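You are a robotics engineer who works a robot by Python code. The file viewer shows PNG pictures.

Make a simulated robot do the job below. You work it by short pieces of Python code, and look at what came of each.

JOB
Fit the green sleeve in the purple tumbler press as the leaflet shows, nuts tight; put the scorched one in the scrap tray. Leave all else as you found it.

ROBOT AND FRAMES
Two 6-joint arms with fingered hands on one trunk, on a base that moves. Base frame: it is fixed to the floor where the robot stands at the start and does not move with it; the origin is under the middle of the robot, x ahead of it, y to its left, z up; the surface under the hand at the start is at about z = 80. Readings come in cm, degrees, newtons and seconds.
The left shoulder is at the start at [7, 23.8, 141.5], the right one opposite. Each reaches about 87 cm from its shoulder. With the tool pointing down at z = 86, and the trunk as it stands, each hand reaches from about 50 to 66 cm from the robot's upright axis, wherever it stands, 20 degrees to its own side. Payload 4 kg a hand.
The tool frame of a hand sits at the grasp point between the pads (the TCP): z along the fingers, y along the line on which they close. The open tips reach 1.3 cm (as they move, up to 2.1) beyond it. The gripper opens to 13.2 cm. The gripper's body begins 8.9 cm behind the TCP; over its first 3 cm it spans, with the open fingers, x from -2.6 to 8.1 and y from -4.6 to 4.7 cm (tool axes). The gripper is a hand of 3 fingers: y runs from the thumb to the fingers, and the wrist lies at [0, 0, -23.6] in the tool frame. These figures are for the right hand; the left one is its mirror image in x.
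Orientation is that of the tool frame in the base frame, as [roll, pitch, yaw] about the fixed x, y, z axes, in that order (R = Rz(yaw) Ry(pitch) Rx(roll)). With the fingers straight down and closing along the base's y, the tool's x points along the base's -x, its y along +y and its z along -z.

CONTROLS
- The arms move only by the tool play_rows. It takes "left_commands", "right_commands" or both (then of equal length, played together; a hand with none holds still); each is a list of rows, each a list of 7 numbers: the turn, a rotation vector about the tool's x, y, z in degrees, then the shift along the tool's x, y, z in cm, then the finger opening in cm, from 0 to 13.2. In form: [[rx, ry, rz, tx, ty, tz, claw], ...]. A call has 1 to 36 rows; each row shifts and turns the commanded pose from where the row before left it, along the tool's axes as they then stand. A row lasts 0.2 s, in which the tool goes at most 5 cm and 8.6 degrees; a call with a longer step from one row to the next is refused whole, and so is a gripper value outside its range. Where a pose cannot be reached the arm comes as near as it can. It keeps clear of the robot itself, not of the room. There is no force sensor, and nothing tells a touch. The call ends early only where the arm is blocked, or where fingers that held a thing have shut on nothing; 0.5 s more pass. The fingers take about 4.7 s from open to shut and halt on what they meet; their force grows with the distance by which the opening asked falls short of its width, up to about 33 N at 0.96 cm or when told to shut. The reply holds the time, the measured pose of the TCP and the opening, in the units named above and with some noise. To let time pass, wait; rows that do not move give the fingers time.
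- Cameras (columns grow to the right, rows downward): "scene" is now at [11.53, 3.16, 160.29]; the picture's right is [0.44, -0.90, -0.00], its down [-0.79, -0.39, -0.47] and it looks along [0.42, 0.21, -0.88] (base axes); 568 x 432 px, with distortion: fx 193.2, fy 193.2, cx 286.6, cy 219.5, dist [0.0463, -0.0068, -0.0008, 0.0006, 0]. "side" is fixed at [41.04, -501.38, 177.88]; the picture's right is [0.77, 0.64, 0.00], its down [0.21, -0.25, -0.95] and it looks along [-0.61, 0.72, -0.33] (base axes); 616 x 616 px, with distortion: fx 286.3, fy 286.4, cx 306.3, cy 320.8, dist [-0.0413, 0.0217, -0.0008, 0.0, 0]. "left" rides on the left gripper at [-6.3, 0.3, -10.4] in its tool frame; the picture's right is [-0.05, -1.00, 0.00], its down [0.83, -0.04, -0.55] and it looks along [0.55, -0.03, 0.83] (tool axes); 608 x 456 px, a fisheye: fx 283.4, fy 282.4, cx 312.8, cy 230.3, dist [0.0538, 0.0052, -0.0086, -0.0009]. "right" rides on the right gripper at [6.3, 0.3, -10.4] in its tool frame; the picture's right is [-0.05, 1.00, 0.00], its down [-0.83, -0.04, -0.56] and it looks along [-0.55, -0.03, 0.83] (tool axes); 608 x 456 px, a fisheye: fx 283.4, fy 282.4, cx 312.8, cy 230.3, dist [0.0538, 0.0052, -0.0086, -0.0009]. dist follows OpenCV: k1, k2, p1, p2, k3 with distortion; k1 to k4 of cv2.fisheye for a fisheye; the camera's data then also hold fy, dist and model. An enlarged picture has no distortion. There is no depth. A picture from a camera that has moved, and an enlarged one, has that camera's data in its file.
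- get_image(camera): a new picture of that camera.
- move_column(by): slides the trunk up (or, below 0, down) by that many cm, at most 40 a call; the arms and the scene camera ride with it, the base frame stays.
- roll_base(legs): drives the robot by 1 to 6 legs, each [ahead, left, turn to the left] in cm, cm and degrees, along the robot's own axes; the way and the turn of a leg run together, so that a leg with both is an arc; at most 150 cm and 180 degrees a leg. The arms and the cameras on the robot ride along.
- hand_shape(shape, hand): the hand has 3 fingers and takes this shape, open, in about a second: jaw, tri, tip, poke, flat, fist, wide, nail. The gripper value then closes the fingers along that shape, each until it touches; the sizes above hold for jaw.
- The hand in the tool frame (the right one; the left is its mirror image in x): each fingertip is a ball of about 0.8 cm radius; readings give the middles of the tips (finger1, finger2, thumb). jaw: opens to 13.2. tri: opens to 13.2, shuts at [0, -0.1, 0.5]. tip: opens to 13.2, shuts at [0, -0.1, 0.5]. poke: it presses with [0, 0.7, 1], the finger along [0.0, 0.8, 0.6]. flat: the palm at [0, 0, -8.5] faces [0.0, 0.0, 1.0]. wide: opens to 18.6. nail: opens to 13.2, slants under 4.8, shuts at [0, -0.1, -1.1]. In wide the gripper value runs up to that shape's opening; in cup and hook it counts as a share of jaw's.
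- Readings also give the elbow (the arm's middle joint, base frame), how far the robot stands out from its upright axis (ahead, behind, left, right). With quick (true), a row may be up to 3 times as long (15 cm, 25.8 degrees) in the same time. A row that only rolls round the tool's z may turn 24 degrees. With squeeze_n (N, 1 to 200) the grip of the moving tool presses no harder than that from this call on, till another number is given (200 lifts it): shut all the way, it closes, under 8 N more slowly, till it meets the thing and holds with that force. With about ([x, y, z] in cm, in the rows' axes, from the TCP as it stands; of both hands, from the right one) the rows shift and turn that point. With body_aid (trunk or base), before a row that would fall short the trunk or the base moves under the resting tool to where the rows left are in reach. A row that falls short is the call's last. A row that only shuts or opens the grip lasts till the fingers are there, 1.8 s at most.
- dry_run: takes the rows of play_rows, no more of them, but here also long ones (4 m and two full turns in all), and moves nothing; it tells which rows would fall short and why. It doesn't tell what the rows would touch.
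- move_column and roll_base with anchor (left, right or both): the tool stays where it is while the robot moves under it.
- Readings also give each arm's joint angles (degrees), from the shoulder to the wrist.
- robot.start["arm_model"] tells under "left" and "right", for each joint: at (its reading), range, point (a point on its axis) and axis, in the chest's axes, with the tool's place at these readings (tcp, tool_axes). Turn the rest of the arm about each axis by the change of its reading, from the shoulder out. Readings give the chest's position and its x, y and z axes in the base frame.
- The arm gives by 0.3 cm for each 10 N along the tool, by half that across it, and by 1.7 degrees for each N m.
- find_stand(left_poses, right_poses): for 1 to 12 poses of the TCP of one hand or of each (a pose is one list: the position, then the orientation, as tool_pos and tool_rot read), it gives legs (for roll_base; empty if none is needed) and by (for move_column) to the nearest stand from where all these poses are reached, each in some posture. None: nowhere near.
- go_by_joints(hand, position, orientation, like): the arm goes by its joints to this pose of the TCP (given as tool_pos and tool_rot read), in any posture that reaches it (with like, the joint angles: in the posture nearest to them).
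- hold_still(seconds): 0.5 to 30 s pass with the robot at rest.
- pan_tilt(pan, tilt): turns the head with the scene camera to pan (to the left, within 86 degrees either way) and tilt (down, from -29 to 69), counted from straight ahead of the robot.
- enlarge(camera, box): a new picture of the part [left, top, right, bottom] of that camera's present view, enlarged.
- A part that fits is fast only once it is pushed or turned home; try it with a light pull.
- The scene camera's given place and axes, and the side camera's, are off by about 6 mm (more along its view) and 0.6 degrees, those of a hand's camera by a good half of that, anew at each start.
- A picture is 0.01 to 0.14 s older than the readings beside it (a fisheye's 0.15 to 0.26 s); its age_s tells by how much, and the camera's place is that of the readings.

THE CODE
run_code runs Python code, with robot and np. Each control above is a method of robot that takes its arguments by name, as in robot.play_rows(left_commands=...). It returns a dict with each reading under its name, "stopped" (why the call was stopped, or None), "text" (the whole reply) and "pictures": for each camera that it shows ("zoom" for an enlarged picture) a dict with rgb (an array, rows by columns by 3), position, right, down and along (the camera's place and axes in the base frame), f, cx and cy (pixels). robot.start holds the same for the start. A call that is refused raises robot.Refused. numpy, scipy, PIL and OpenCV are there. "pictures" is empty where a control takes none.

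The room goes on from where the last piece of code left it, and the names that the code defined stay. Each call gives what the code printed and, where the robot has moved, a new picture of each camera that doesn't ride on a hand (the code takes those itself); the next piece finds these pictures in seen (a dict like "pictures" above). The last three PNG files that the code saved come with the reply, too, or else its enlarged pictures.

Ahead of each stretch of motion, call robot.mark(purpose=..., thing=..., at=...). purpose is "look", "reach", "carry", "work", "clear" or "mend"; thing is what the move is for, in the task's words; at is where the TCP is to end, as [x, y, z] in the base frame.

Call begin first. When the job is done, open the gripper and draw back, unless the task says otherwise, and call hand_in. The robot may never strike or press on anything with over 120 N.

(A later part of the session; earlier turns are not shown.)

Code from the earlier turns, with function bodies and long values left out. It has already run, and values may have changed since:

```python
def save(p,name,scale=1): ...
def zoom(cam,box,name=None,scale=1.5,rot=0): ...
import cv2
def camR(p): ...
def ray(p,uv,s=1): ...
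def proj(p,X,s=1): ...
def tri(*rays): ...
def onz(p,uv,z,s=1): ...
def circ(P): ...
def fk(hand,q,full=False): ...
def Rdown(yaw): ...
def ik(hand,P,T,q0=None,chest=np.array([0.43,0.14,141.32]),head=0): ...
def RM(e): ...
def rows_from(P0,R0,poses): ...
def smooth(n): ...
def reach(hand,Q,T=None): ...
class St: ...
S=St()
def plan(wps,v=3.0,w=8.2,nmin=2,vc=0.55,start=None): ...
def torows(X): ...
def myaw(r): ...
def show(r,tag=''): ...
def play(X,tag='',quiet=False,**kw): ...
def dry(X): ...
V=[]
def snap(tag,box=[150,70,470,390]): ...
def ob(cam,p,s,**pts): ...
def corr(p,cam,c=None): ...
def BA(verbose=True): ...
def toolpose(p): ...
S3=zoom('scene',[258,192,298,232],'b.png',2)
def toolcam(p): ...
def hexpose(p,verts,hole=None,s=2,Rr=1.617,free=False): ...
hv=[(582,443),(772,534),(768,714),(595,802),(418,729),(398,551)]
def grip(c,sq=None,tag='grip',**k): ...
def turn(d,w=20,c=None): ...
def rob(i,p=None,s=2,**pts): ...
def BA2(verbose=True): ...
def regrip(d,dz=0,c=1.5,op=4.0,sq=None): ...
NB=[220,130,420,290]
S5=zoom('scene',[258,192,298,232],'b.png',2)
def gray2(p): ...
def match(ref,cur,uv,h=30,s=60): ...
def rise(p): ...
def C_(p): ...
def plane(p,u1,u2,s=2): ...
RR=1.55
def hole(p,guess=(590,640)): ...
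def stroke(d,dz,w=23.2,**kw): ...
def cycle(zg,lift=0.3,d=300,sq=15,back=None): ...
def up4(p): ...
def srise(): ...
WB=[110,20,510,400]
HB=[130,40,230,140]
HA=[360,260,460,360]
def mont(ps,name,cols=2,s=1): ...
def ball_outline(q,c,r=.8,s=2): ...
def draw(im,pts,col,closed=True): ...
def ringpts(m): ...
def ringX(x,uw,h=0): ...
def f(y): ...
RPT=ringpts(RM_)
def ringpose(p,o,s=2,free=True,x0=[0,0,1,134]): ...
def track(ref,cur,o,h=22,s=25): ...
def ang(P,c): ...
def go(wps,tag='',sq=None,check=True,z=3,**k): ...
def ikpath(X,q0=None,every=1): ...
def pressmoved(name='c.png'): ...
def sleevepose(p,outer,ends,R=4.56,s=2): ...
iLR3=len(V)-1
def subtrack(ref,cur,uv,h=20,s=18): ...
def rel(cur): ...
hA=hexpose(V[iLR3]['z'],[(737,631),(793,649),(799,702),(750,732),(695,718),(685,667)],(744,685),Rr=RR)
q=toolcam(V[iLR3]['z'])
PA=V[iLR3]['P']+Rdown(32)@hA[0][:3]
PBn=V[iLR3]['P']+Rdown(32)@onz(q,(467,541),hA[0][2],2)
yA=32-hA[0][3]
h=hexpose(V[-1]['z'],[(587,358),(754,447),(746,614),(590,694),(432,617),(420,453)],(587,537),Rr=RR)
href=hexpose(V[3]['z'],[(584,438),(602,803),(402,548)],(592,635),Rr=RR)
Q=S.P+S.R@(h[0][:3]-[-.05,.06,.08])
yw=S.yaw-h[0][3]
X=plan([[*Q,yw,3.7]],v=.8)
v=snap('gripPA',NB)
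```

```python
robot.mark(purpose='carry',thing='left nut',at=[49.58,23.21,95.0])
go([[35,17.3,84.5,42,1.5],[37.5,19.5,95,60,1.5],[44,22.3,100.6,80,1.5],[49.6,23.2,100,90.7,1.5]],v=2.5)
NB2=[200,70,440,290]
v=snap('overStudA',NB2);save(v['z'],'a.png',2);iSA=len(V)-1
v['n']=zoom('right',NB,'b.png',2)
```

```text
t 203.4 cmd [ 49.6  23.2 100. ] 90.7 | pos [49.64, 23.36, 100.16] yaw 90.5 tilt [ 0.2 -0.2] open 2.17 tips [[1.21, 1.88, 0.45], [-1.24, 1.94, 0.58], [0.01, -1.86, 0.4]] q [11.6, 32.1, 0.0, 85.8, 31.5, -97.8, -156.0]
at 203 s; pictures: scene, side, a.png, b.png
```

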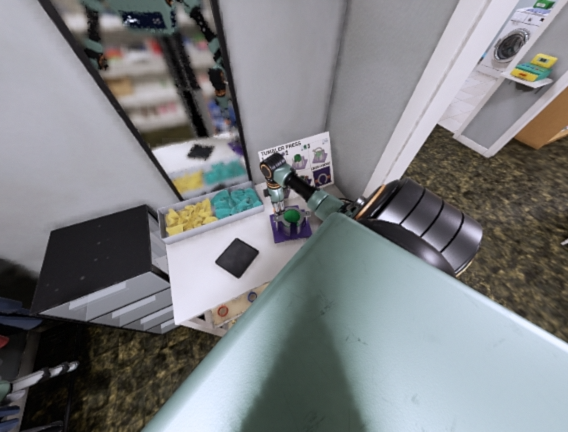

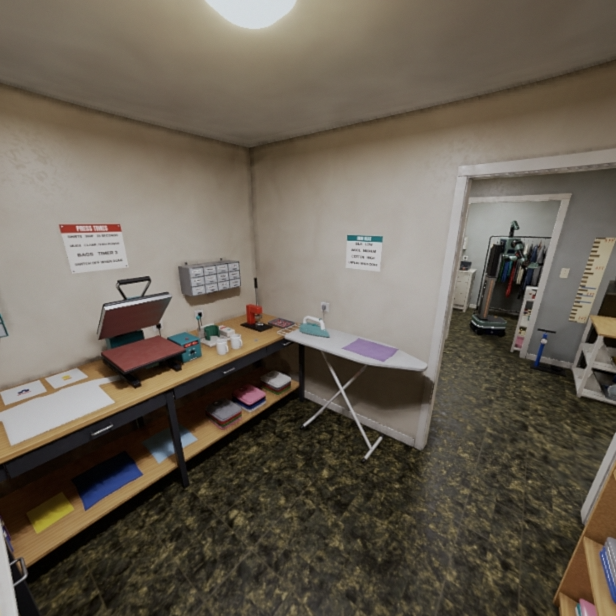

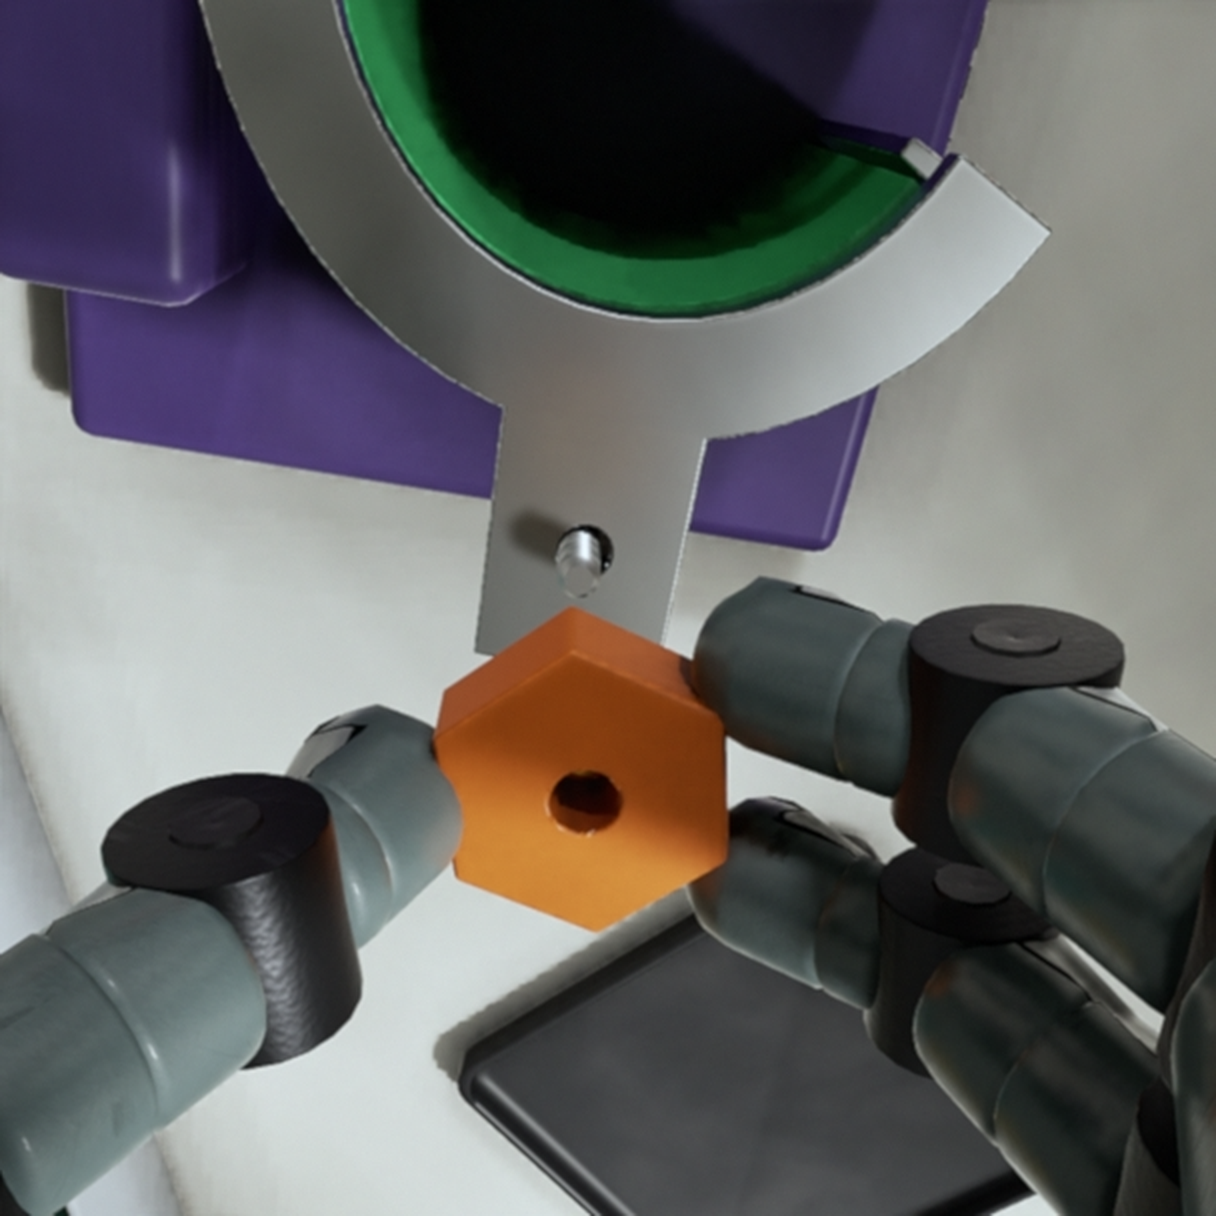

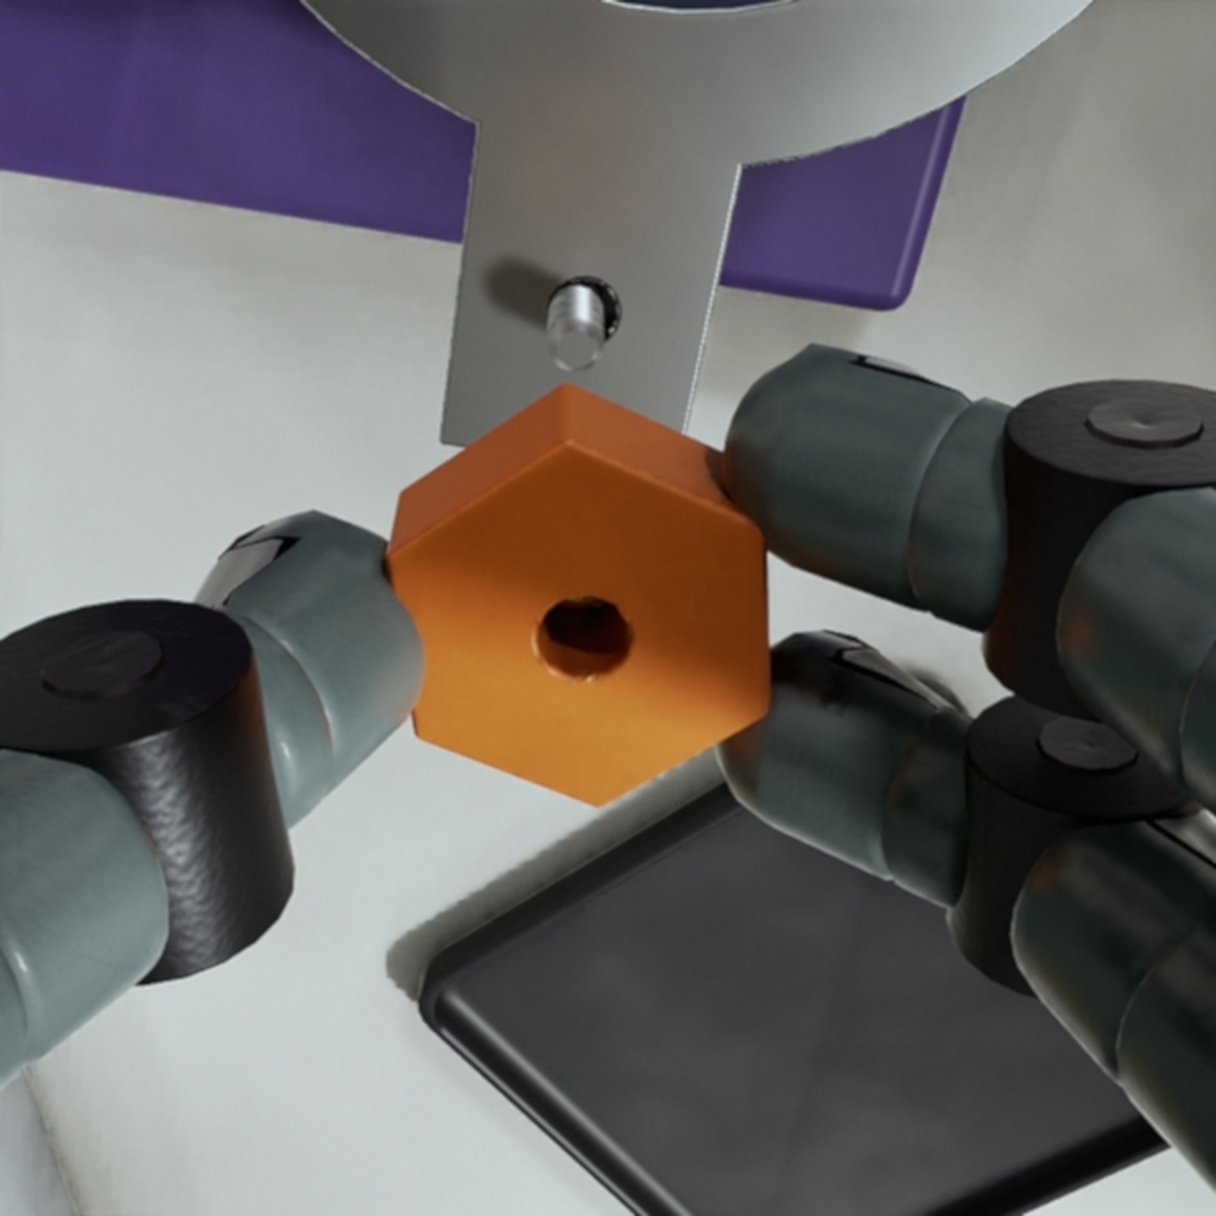

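```python
v=V[iSA]
oA=dict(ltbi=(501,408),ltfi=(708,439),ltb=(475,653),li=(962,157),lo=(1052,232),hA=(585,552))
x,e=ringpose(v['z'],oA,free=False,x0=[7,1.5,7.3,192]);print(x,e,ringX(x,RPT['hA']))
qn=toolcam(v['n'])
for zz in (x[2]-1.15,6.2): print(onz(qn,(575,348),zz,2))
hvn=[(569,441),(766,528),(769,712),(600,807),(416,735),(388,556)]
nh=hexpose(v['n'],hvn,(584,638),Rr=RR);print(nh,hexpose(v['n'],hvn,(584,638),Rr=RR,free=True))
for t in (.9,.95,1.0): print(onz(qn,(569,383),nh[0][2]+t,2)-onz(qn,(569,441),nh[0][2],2))
```

```text
[  7.11   1.58   7.16 191.95] 1.8 [[0.05 0.09 7.16]]
[0.07 0.01 6.01]
[0.  0.  6.2]
(array([-0.02,  0.05,  0.2 , -1.58]), 0.9) (array([-0.01,  0.05,  0.19, -1.54,  0.16,  0.4 ]), 0.8)
[0.07 0.   0.9 ]
[0.05 0.   0.95]
[0.03 0.   1.  ]
at 203 s; pictures: none, as the robot has not moved
```

```python
studoff=onz(qn,(575,348),x[2]-1.15,2)-ringX(x,RPT['hA'])[0];print(studoff)
go([[49.65,23.15,96.1,90.7,1.5]],v=1.0)
v=snap('overStudA2',[180,40,480,290]);save(v['z'],'a.png',2);iSA2=len(V)-1
v['n']=zoom('right',NB)
zoom('scene',[258,192,298,232],'c.png',2)
```

```text
[ 0.02 -0.09 -1.15]
 t 205.2 cmd [49.65 23.15 96.1 ] 90.7 | pos [49.76, 23.25, 96.26] yaw 90.5 tilt [ 0.2 -0.2] open 2.17 tips [[1.21, 1.88, 0.45], [-1.24, 1.94, 0.58], [0.01, -1.86, 0.4]] q [11.7, 29.4, 0.0, 79.6, 28.5, -92.3, -158.9]
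at 205 s; pictures: scene, side, a.png, c.png
```

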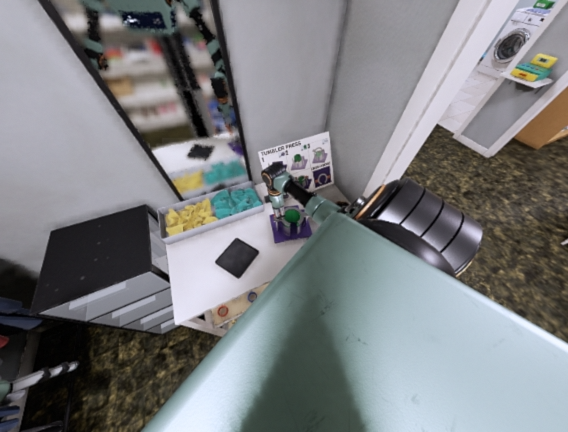

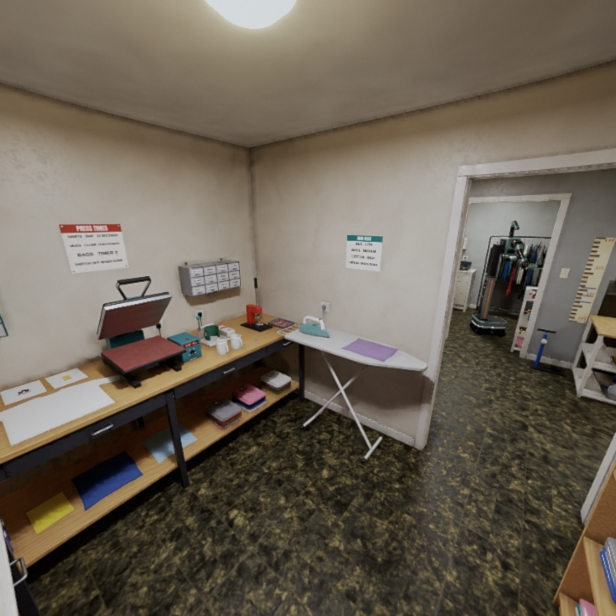

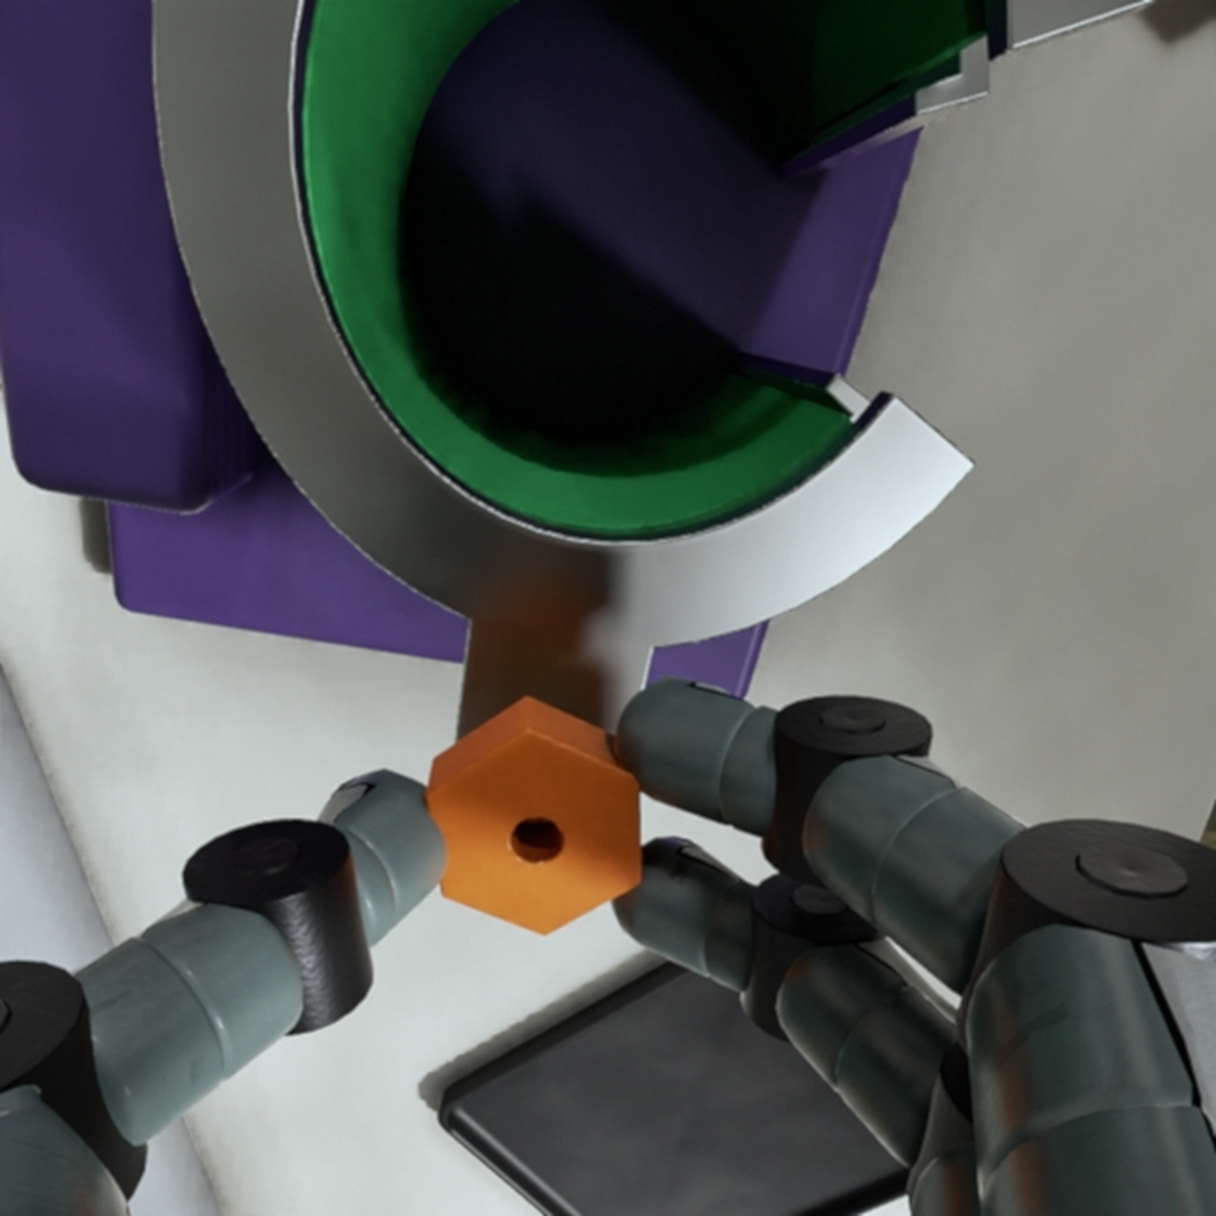

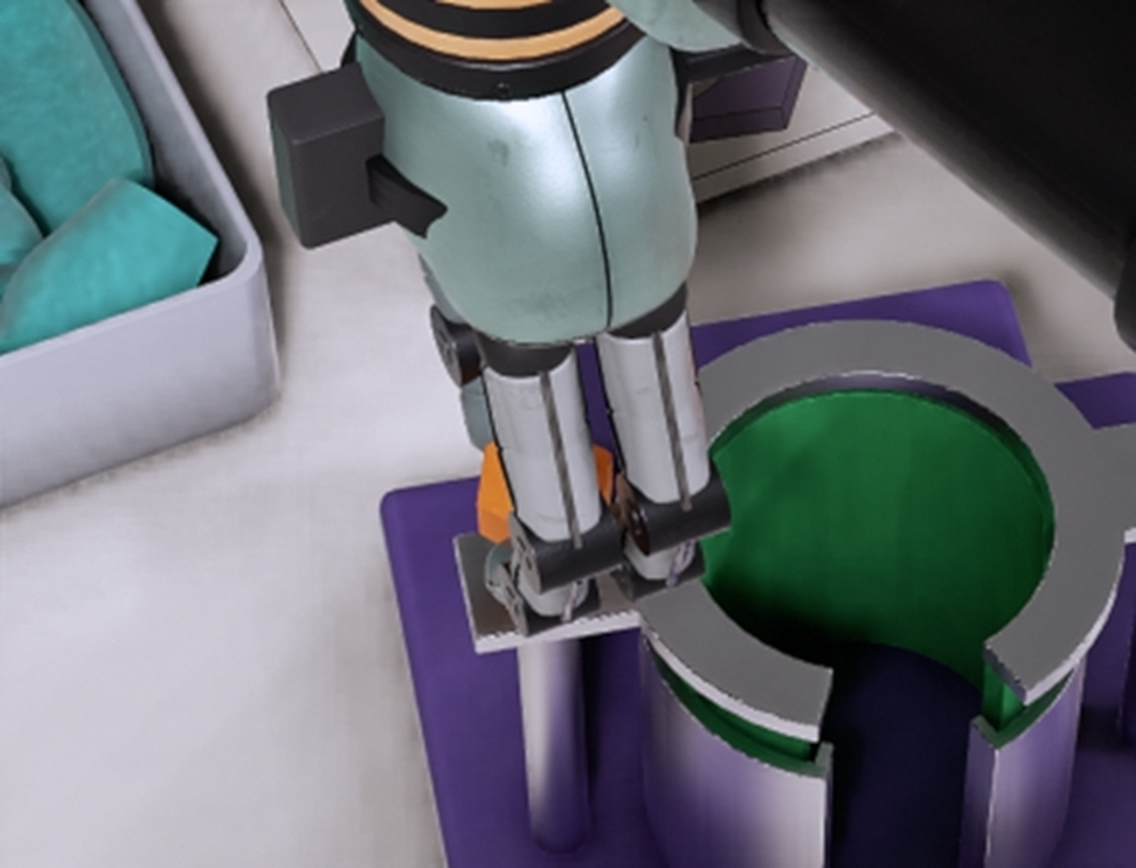

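```python
v=V[iSA2]
for o in (dict(ltbi=(470,619),ltfi=(653,648),li=(892,393),lo=(975,465),ri=(1010,47)),dict(ltbi=(470,619),ltfi=(653,648),li=(892,393),lo=(975,465))):
    x2,e=ringpose(v['z'],o,free=False,x0=[7,1.5,3.3,192]);print(x2,e,'stud',ringX(x2,RPT['hA'])[0]+studoff)
x1,e=ringpose(V[iSA]['z'],{k:oA[k] for k in o},free=False,x0=[7,1.5,7.3,192]);print(x1,e,ringX(x1,RPT['hA'])[0])
for k in o: print(k,onz(toolcam(v['z']),o[k],3.3,2)-onz(toolcam(V[iSA]['z']),oA[k],7.2,2))
```

```text
[  6.99   1.65   3.37 191.93] 0.9 stud [-0.04  0.08  2.22]
[  7.     1.64   3.36 191.85] 0.9 stud [-0.04  0.08  2.21]
[  7.11   1.58   7.15 192.01] 2.2 [0.06 0.08 7.15]
ltbi [-0.08  0.11 -3.9 ]
ltfi [-0.11  0.04 -3.9 ]
li [-0.06  0.01 -3.9 ]
lo [-0.11  0.05 -3.9 ]
at 205 s; pictures: none, as the robot has not moved
```

```python
go([[49.63,23.17,95.08,90.7,1.5]],v=.3)
v=snap('onStudA',NB);save(v['z'],'a.png',2)
def nutgap(v,verts,hole_,corners,x0):
    h=hexpose(v['z'],verts,hole_,Rr=RR,free=True);print('nut',h)
```

```text
t 206.7 cmd [49.63 23.17 95.08] 90.7 | pos [49.64, 23.18, 95.19] yaw 90.5 tilt [ 0.2 -0.2] open 2.17 tips [[1.21, 1.88, 0.45], [-1.24, 1.94, 0.58], [0.01, -1.86, 0.4]] q [11.8, 28.6, 0.0, 77.8, 27.7, -90.8, -159.5]
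at 207 s; pictures: scene, side, a.png
```

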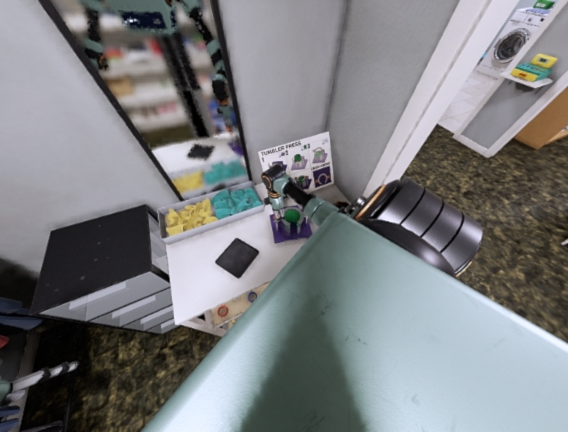

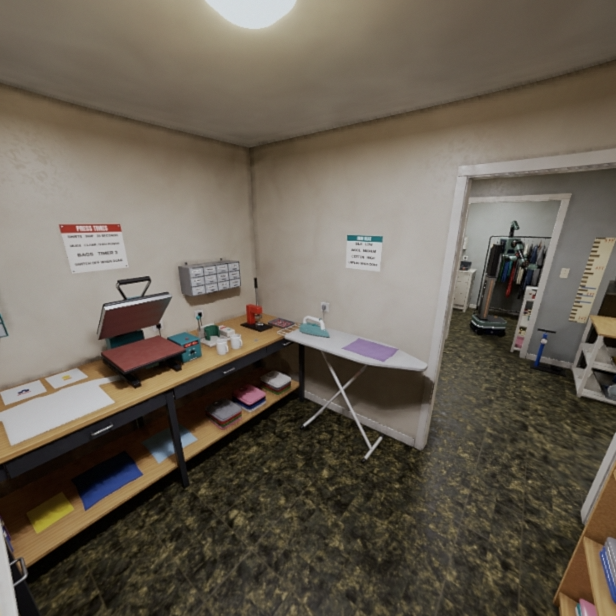

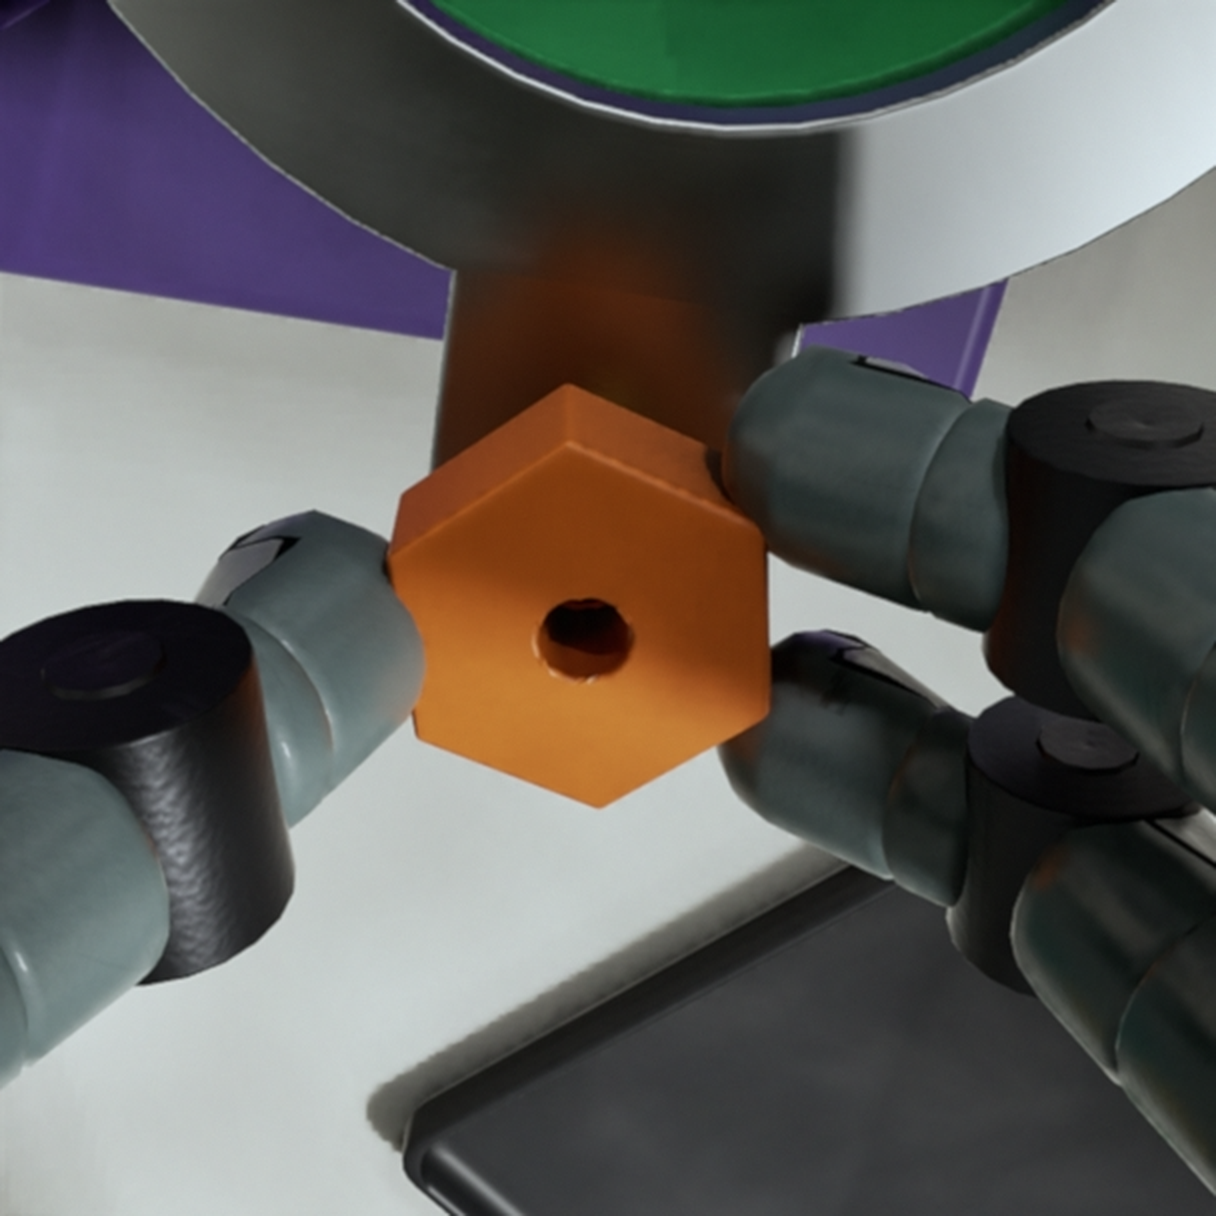

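```python
robot.mark(purpose='work',thing='left nut',at=[49.6,23.19,94.7])
X=plan([[*S.P,S.yaw-300,1.5]],w=16);fr=(X[:,3]-S.yaw)/-300;X[:,2]-=.1*np.minimum(1,fr*6)+.1*fr
play(np.vstack([X]+[X[-1]]*3),squeeze_n=10)
SA=[258,192,298,232]
v=snap('Ain300',NB);v['s']=zoom('scene',SA);i1=len(V)-1
go([[49.63,23.17,95.3,S.yaw,1.5]],v=.3)
v=snap('Apull',NB);v['s']=zoom('scene',SA)
mont([V[i1]['z'],v['z']],'a.png',s=1.3);mont([V[i1]['s']['rgb'][170:380,170:380],v['s']['rgb'][170:380,170:380],S5['rgb'][170:380,170:380],S3['rgb'][170:380,170:380]],'b.png',s=3)
```

```text
t 211.4 cmd [49.63 23.17 94.88] -209.3 | pos [49.7, 23.27, 95.09] yaw -209.4 tilt [0. 0.] open 2.17 tips [[1.21, 1.88, 0.45], [-1.17, 1.81, 0.49], [0.01, -1.86, 0.4]] q [11.7, 28.6, 0.0, 77.5, 28.2, -90.5, 140.2] 
 t 212.5 cmd [49.63 23.17 95.3 ] -209.3 | pos [49.5, 23.3, 95.07] yaw -209.4 tilt [-0.09  0.05] open 2.2 tips [[1.21, 1.88, 0.45], [-1.18, 1.67, 0.48], [0.01, -1.86, 0.4]] q [11.5, 28.8, 0.0, 78.0, 28.4, -90.8, 140.4]
at 213 s; pictures: scene, side, a.png, b.png
```

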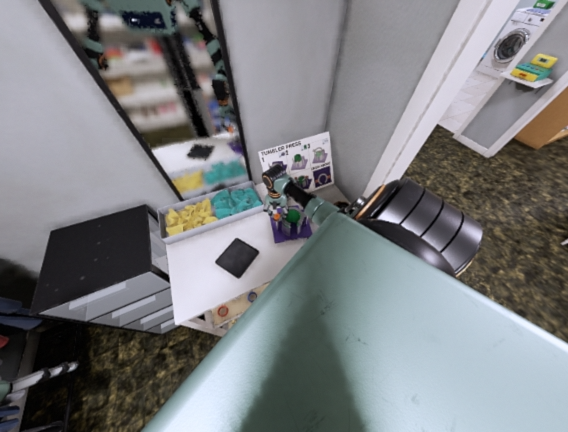

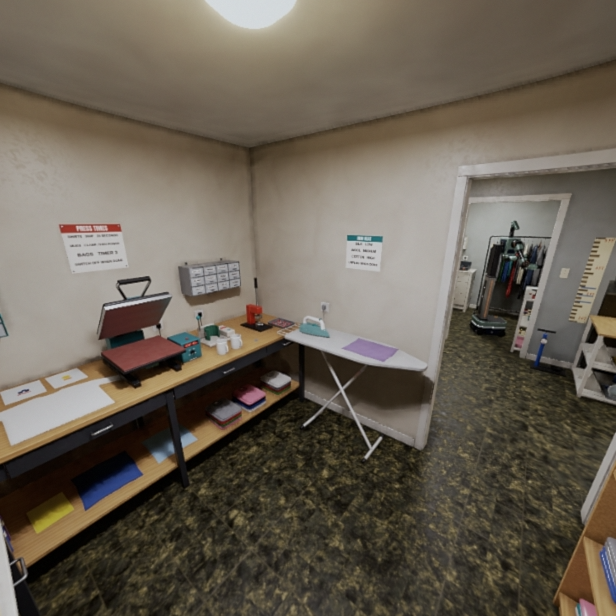

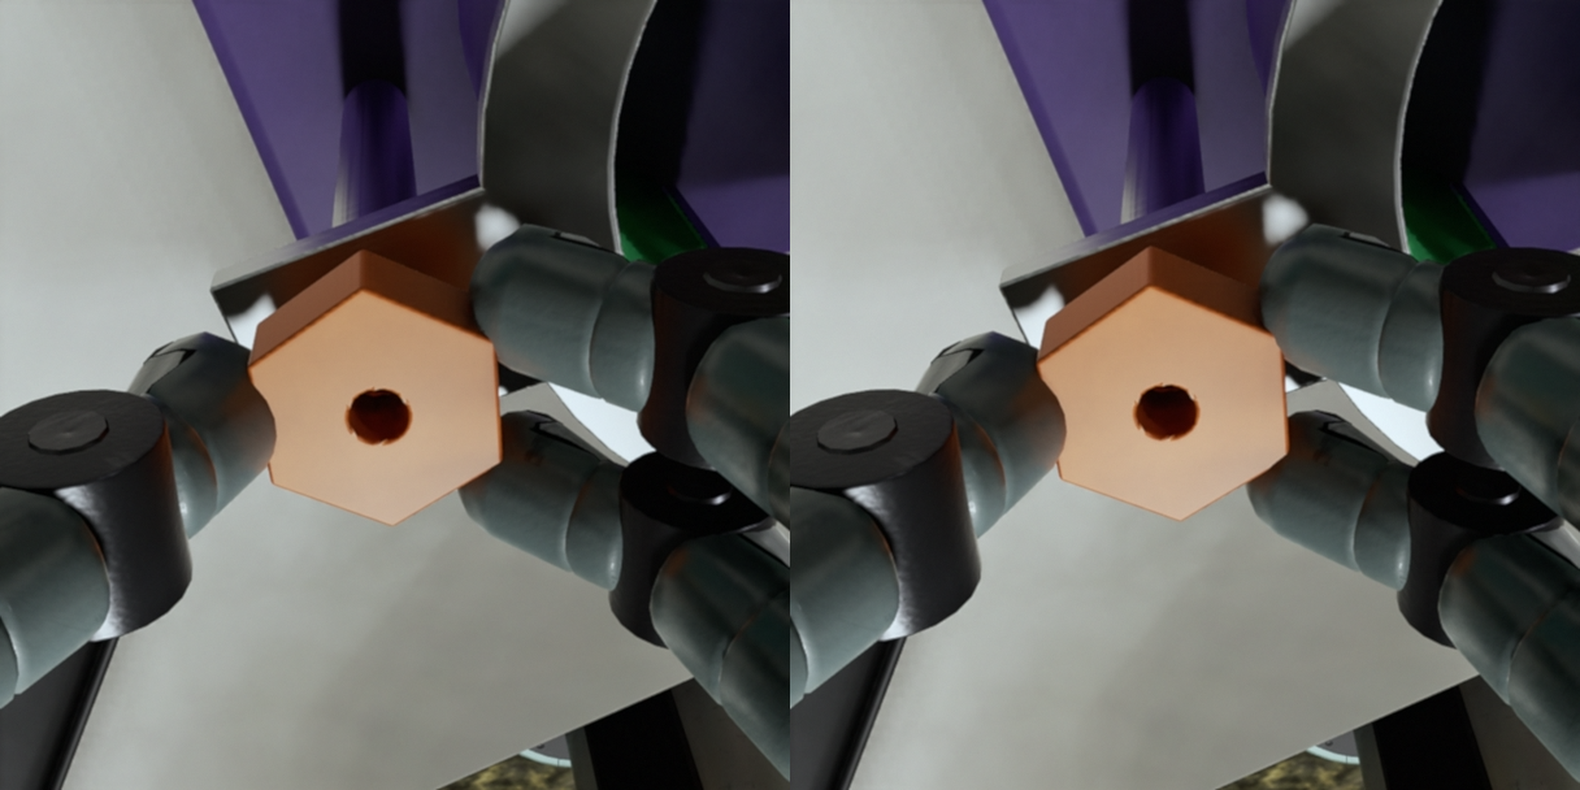

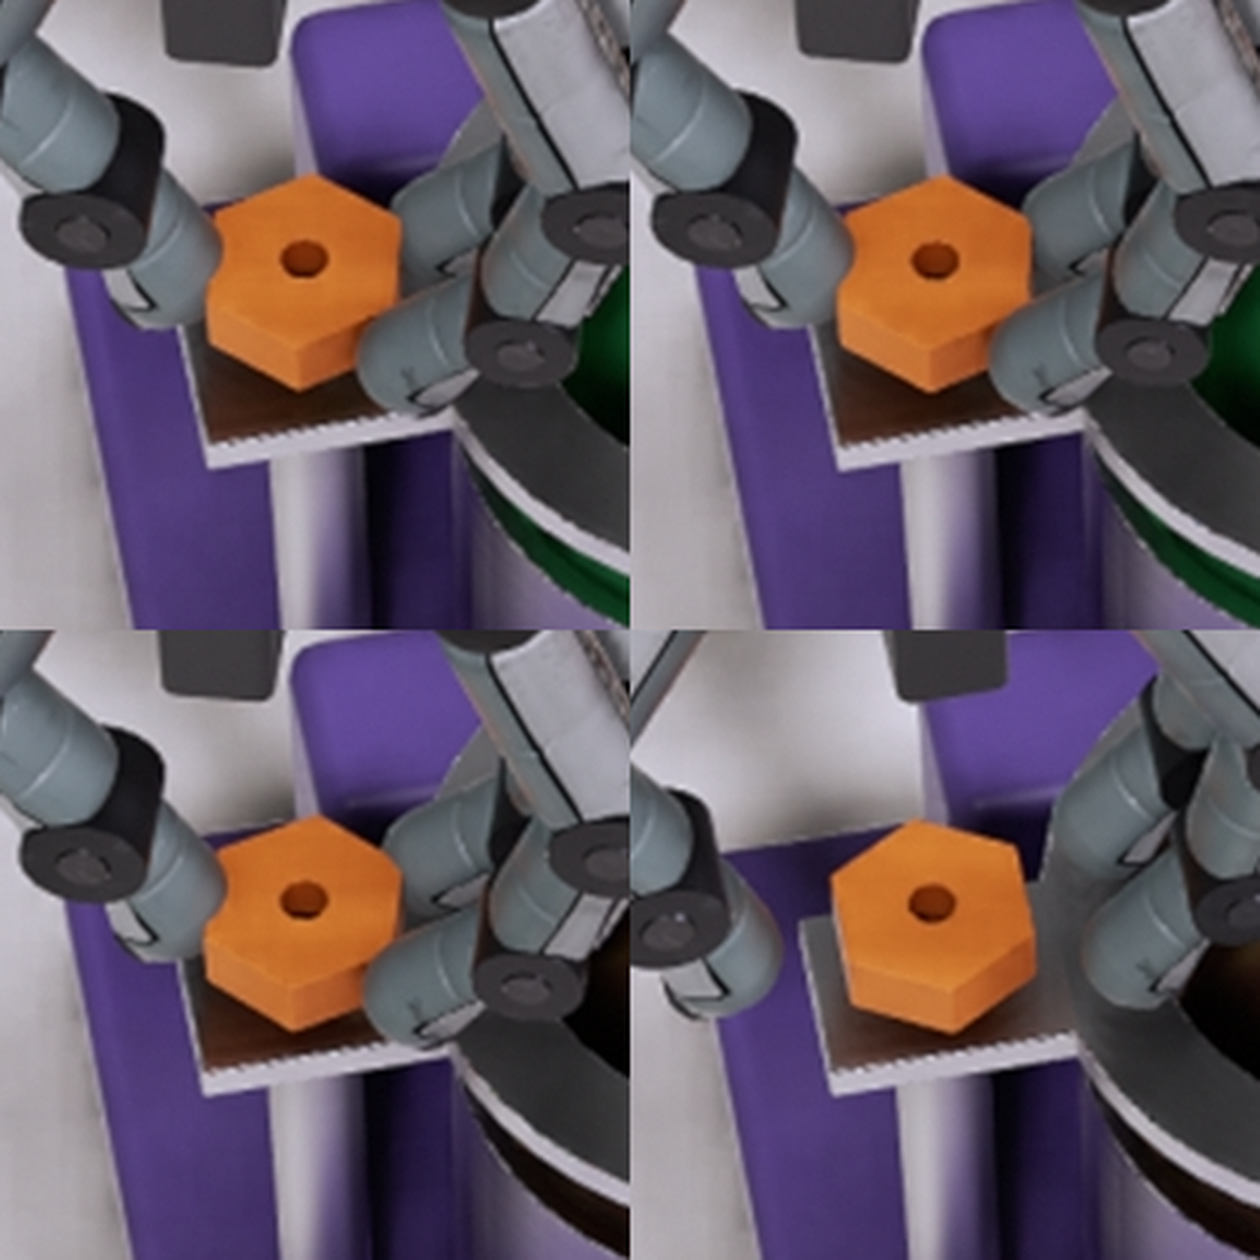

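```python
def sholes(p,g=(271,259),ref=S3,refpt=(385,495)):
    im=cv2.resize(p['rgb'][g[1]-14:g[1]+14,g[0]-14:g[0]+14,0].astype(np.float32),None,fx=8,fy=8,interpolation=cv2.INTER_CUBIC)
    hi=np.percentile(im,75);lo=np.percentile(im,8);m=im<(hi+lo)/2
    n,l,st,ce=cv2.connectedComponentsWithStats(m.astype(np.uint8));k=1+np.argmin(np.linalg.norm(ce[1:]-112,axis=1)+1e3*(st[1:,4]<3000))
    c=(ce[k]/8+[g[0]-14,g[1]-14])*2
    u,mm=subtrack(ref,p,refpt,25,8);return c-(u-refpt),mm
for n_,p in (('tight',S3),('282',S5),('in300',V[i1]['s']),('pull',V[-1]['s'])): print(n_,sholes(p,refpt=(995,285)))
def cyc_in(zg,d=300,back=300,sq=12,dz=-.08,w=23.2):
    X=[[*S.P,S.yaw,4.0]]
    Y=plan([[*S.P,S.yaw+back,4.0]],w=23.2,start=X[0]);Y[:,2]+=(zg-S.P[2])*(Y[:,3]-S.yaw)/back
    play(X+list(Y)+[[*Y[-1,:4],1.5]],quiet=True,squeeze_n=sq)
    X=plan([[*S.P,S.yaw-d,S.c]],w=w);X[:,2]+=dz*(X[:,3]-S.yaw)/-d
    return play(np.vstack([X]+[X[-1]]*3),'in')
tin=300
for zg in (94.92,94.84):
    cyc_in(zg);tin+=300
    v=snap('Ain%d'%tin,NB);v['s']=zoom('scene',SA);print(tin,sholes(v['s'],refpt=(995,285)))
mont([V[-2]['z'],V[-1]['z']],'a.png',s=1.3)
```

```text
tight (array([541.38, 522.85]), 1.0)
282 (array([536.38, 522.01]), 0.94)
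in300 (array([534.79, 518.73]), 0.86)
pull (array([535.52, 522.36]), 0.73)
in t 221.7 cmd [49.63 23.17 94.84] -209.3 | pos [49.76, 23.22, 94.93] yaw -209.5 tilt [-0.22  0.01] open 2.21 tips [[1.2, 1.82, 0.55], [-1.19, 1.69, 0.38], [-0.02, -1.87, 0.37]] q [12.0, 28.4, 0.0, 76.8, 27.8, -90.4, 140.0] 
600 (array([537.54, 517.04]), 0.95)
in t 230.9 cmd [49.63 23.17 94.76] -209.3 | pos [49.64, 23.4, 94.64] yaw -209.5 tilt [-0.12  0.19] open 2.3 tips [[1.27, 1.79, 0.51], [-1.17, 1.82, 0.42], [0.06, -1.88, 0.27]] q [12.0, 28.4, 0.0, 76.6, 27.9, -90.1, 139.9] 
900 (array([540.15, 518.79]), 0.98)
at 231 s; pictures: scene, side, a.png
```

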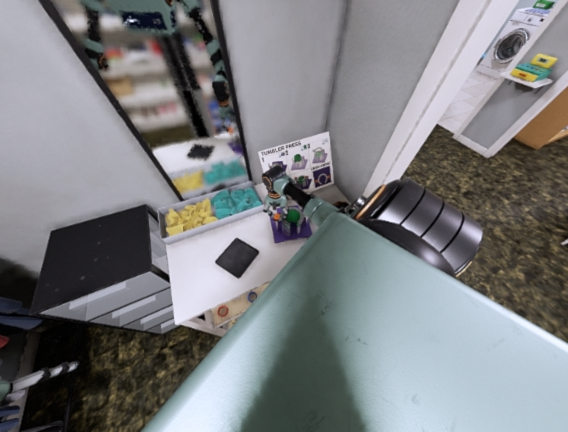

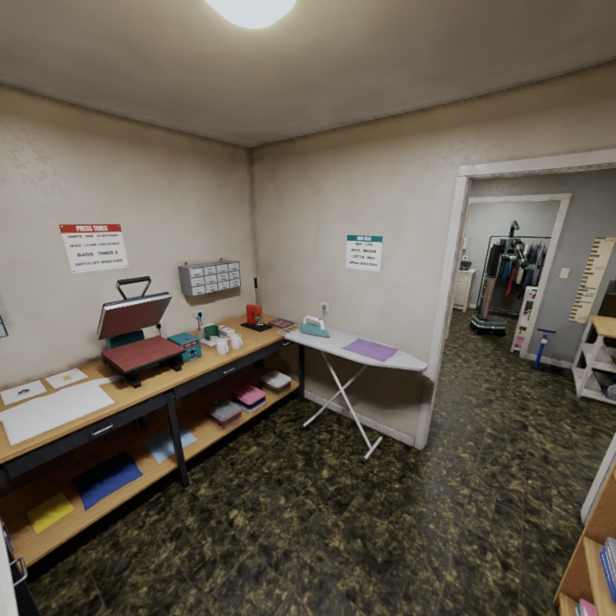

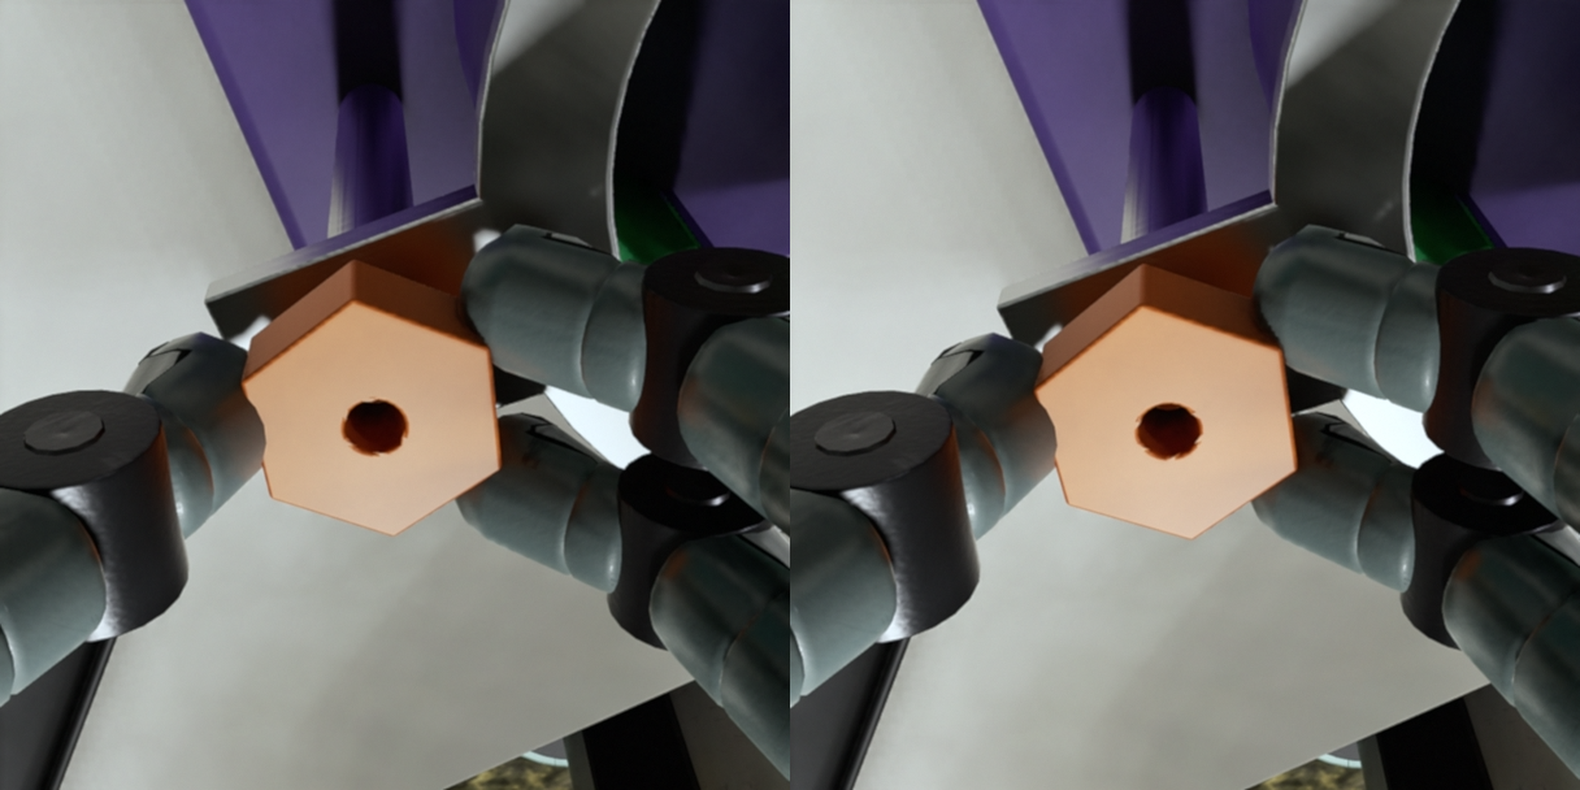

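```python
for n_,p in (('tight',S3),('282',S5),('in300',V[i1]['s']),('pull',V[i1+1]['s']),('600',V[-2]['s']),('900',V[-1]['s'])): print(n_,sholes(p,refpt=(215,238)),sholes(p,refpt=(555,845)))
def autohex(p,x0=None):
    # fit the nut's outline (hexagonal prism) to the orange mask's free edges
    c=gray2(p).astype(np.float32);q=toolcam(p)
    f=(c[...,0]-c[...,2])/(c[...,0]+c[...,2]+30);g=cv2.GaussianBlur(c,(0,0),1.5)
    mag=np.sqrt(sum(cv2.Sobel(g[...,k],cv2.CV_32F,1,0)**2+cv2.Sobel(g[...,k],cv2.CV_32F,0,1)**2 for k in range(3)));mag=np.sqrt(mag)
    from scipy.ndimage import map_coordinates
    from scipy.optimize import minimize
    t=np.linspace(.08,.92,14)[:,None]
    def pts(x):
        a=np.radians(x[3]+60*np.arange(7));W=np.c_[RR*np.cos(a),RR*np.sin(a),0*a]+x[:3]
        return proj(q,np.vstack([W[i]+(W[i+1]-W[i])*t for i in (0,1,2,3,5)]),2)
    h=hole(p)[0];best=None
    M=[cv2.GaussianBlur(mag,(0,0),s) for s in (5,1.2)]
    for a0 in (-20,-10,0,10,20,30):
        x=np.r_[onz(q,h,.15,2),a0]
        for m in M:
            sc=np.array([.05,.05,.1,2]);r=minimize(lambda y:-map_coordinates(m,pts(x+y*sc).T[::-1],order=1).mean(),np.zeros(4),method='Nelder-Mead',options=dict(initial_simplex=np.vstack([np.zeros(4),np.eye(4)]),xatol=.02,fatol=.002));x=x+r.x*sc
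        if best is None or r.fun<best[1]: best=(x,r.fun)
    x=best[0];x[3]=(x[3]+30)%60-30;return x,round(-best[1],1)
for v in V[-4:]: print(v['tag'],autohex(v['z']))
```

```text
tight (array([541.38, 522.85]), 1.0) (array([541.38, 522.85]), 1.0)
282 (array([541.71, 521.01]), 1.0) (array([540.38, 520.67]), 0.96)
in300 (array([541.12, 513.39]), 1.0) (array([541.79, 514.06]), 0.98)
pull (array([541.52, 514.7 ]), 1.0) (array([541.85, 514.36]), 0.98)
600 (array([541.21, 515.71]), 1.0) (array([541.54, 516.04]), 0.98)
900 (array([541.15, 518.13]), 1.0) (array([541.48, 518.46]), 0.98)
Ain300 (array([-0.07,  0.03,  0.23, -3.82]), np.float64(11.4))
Apull (array([-0.09,  0.01,  0.37, -3.95]), np.float64(11.6))
Ain600 (array([-0.15, -0.01,  0.14, -5.57]), np.float64(12.0))
Ain900 (array([-0.17,  0.04,  0.08, -7.2 ]), np.float64(12.3))
at 231 s; pictures: none, as the robot has not moved
```

```python
def cyc_in(zg,d=300,back=300,sq=12,dz=-.08,w=23.2,xy=None):
    X=[[*S.P,S.yaw,4.0]]
    Y=plan([[*S.P,S.yaw+back,4.0]],w=23.2,start=X[0]);Y[:,2]+=(zg-S.P[2])*(Y[:,3]-S.yaw)/back
    X=X+list(Y);E=Y[-1].copy()
    if xy is not None: E[:2]=xy;E[4]=3.6;X.append(E.copy())
    play(X+[[*E[:4],1.5]],quiet=True,squeeze_n=sq)
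    X=plan([[*S.P,S.yaw-d,S.c]],w=w);X[:,2]+=dz*(X[:,3]-S.yaw)/-d
    return play(np.vstack([X]+[X[-1]]*3),'in')
def stateA(tag):
    v=snap(tag,NB);v['s']=zoom('scene',SA);v['hex']=autohex(v['z'])
    print(tag,sholes(v['s'],refpt=(215,238)),v['hex'],'base',subtrack(S3,v['s'],(385,495),25,15)[0]-subtrack(S3,v['s'],(215,238),25,8)[0]-[170,257]);return v
cyc_in(94.8,back=305,sq=15,xy=[49.59,23.19]);stateA('Ain1200')
cyc_in(94.7,d=200,back=300,sq=28,dz=-.05,w=20);v=stateA('Ain1400')
save(v['z'],'a.png',1.5);save(v['s'],'b.png',2)
```

```text
in t 240.5 cmd [49.59 23.19 94.72] -204.3 | pos [49.66, 23.13, 94.56] yaw -204.4 tilt [-0.17 -0.14] open 2.09 tips [[1.16, 1.73, 0.54], [-1.17, 1.71, 0.55], [0.04, -2.02, 0.38]] q [11.9, 28.3, 0.0, 76.6, 27.6, -90.1, 134.8] 
Ain1200 (array([541.55, 520.93]), 1.0) (array([-0.17, -0.06,  0.05, -3.19]), np.float64(11.9)) base [-15.67   1.33]
in t 249.2 cmd [49.59 23.19 94.65] -104.3 | pos [49.49, 23.2, 94.5] yaw -104.2 tilt [-0.24 -0.14] open 2.34 tips [[1.15, 1.79, 0.39], [-1.26, 1.8, 0.35], [0.08, -1.75, 0.33]] q [11.7, 28.2, 0.0, 76.7, 27.7, -90.0, 34.6] 
Ain1400 (array([566.09, 510.07]), 0.58) (array([-0.04,  0.02, -0.18, -3.92]), np.float64(12.3)) base [12.   -9.67]
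at 249 s; pictures: scene, side, a.png, b.png
```

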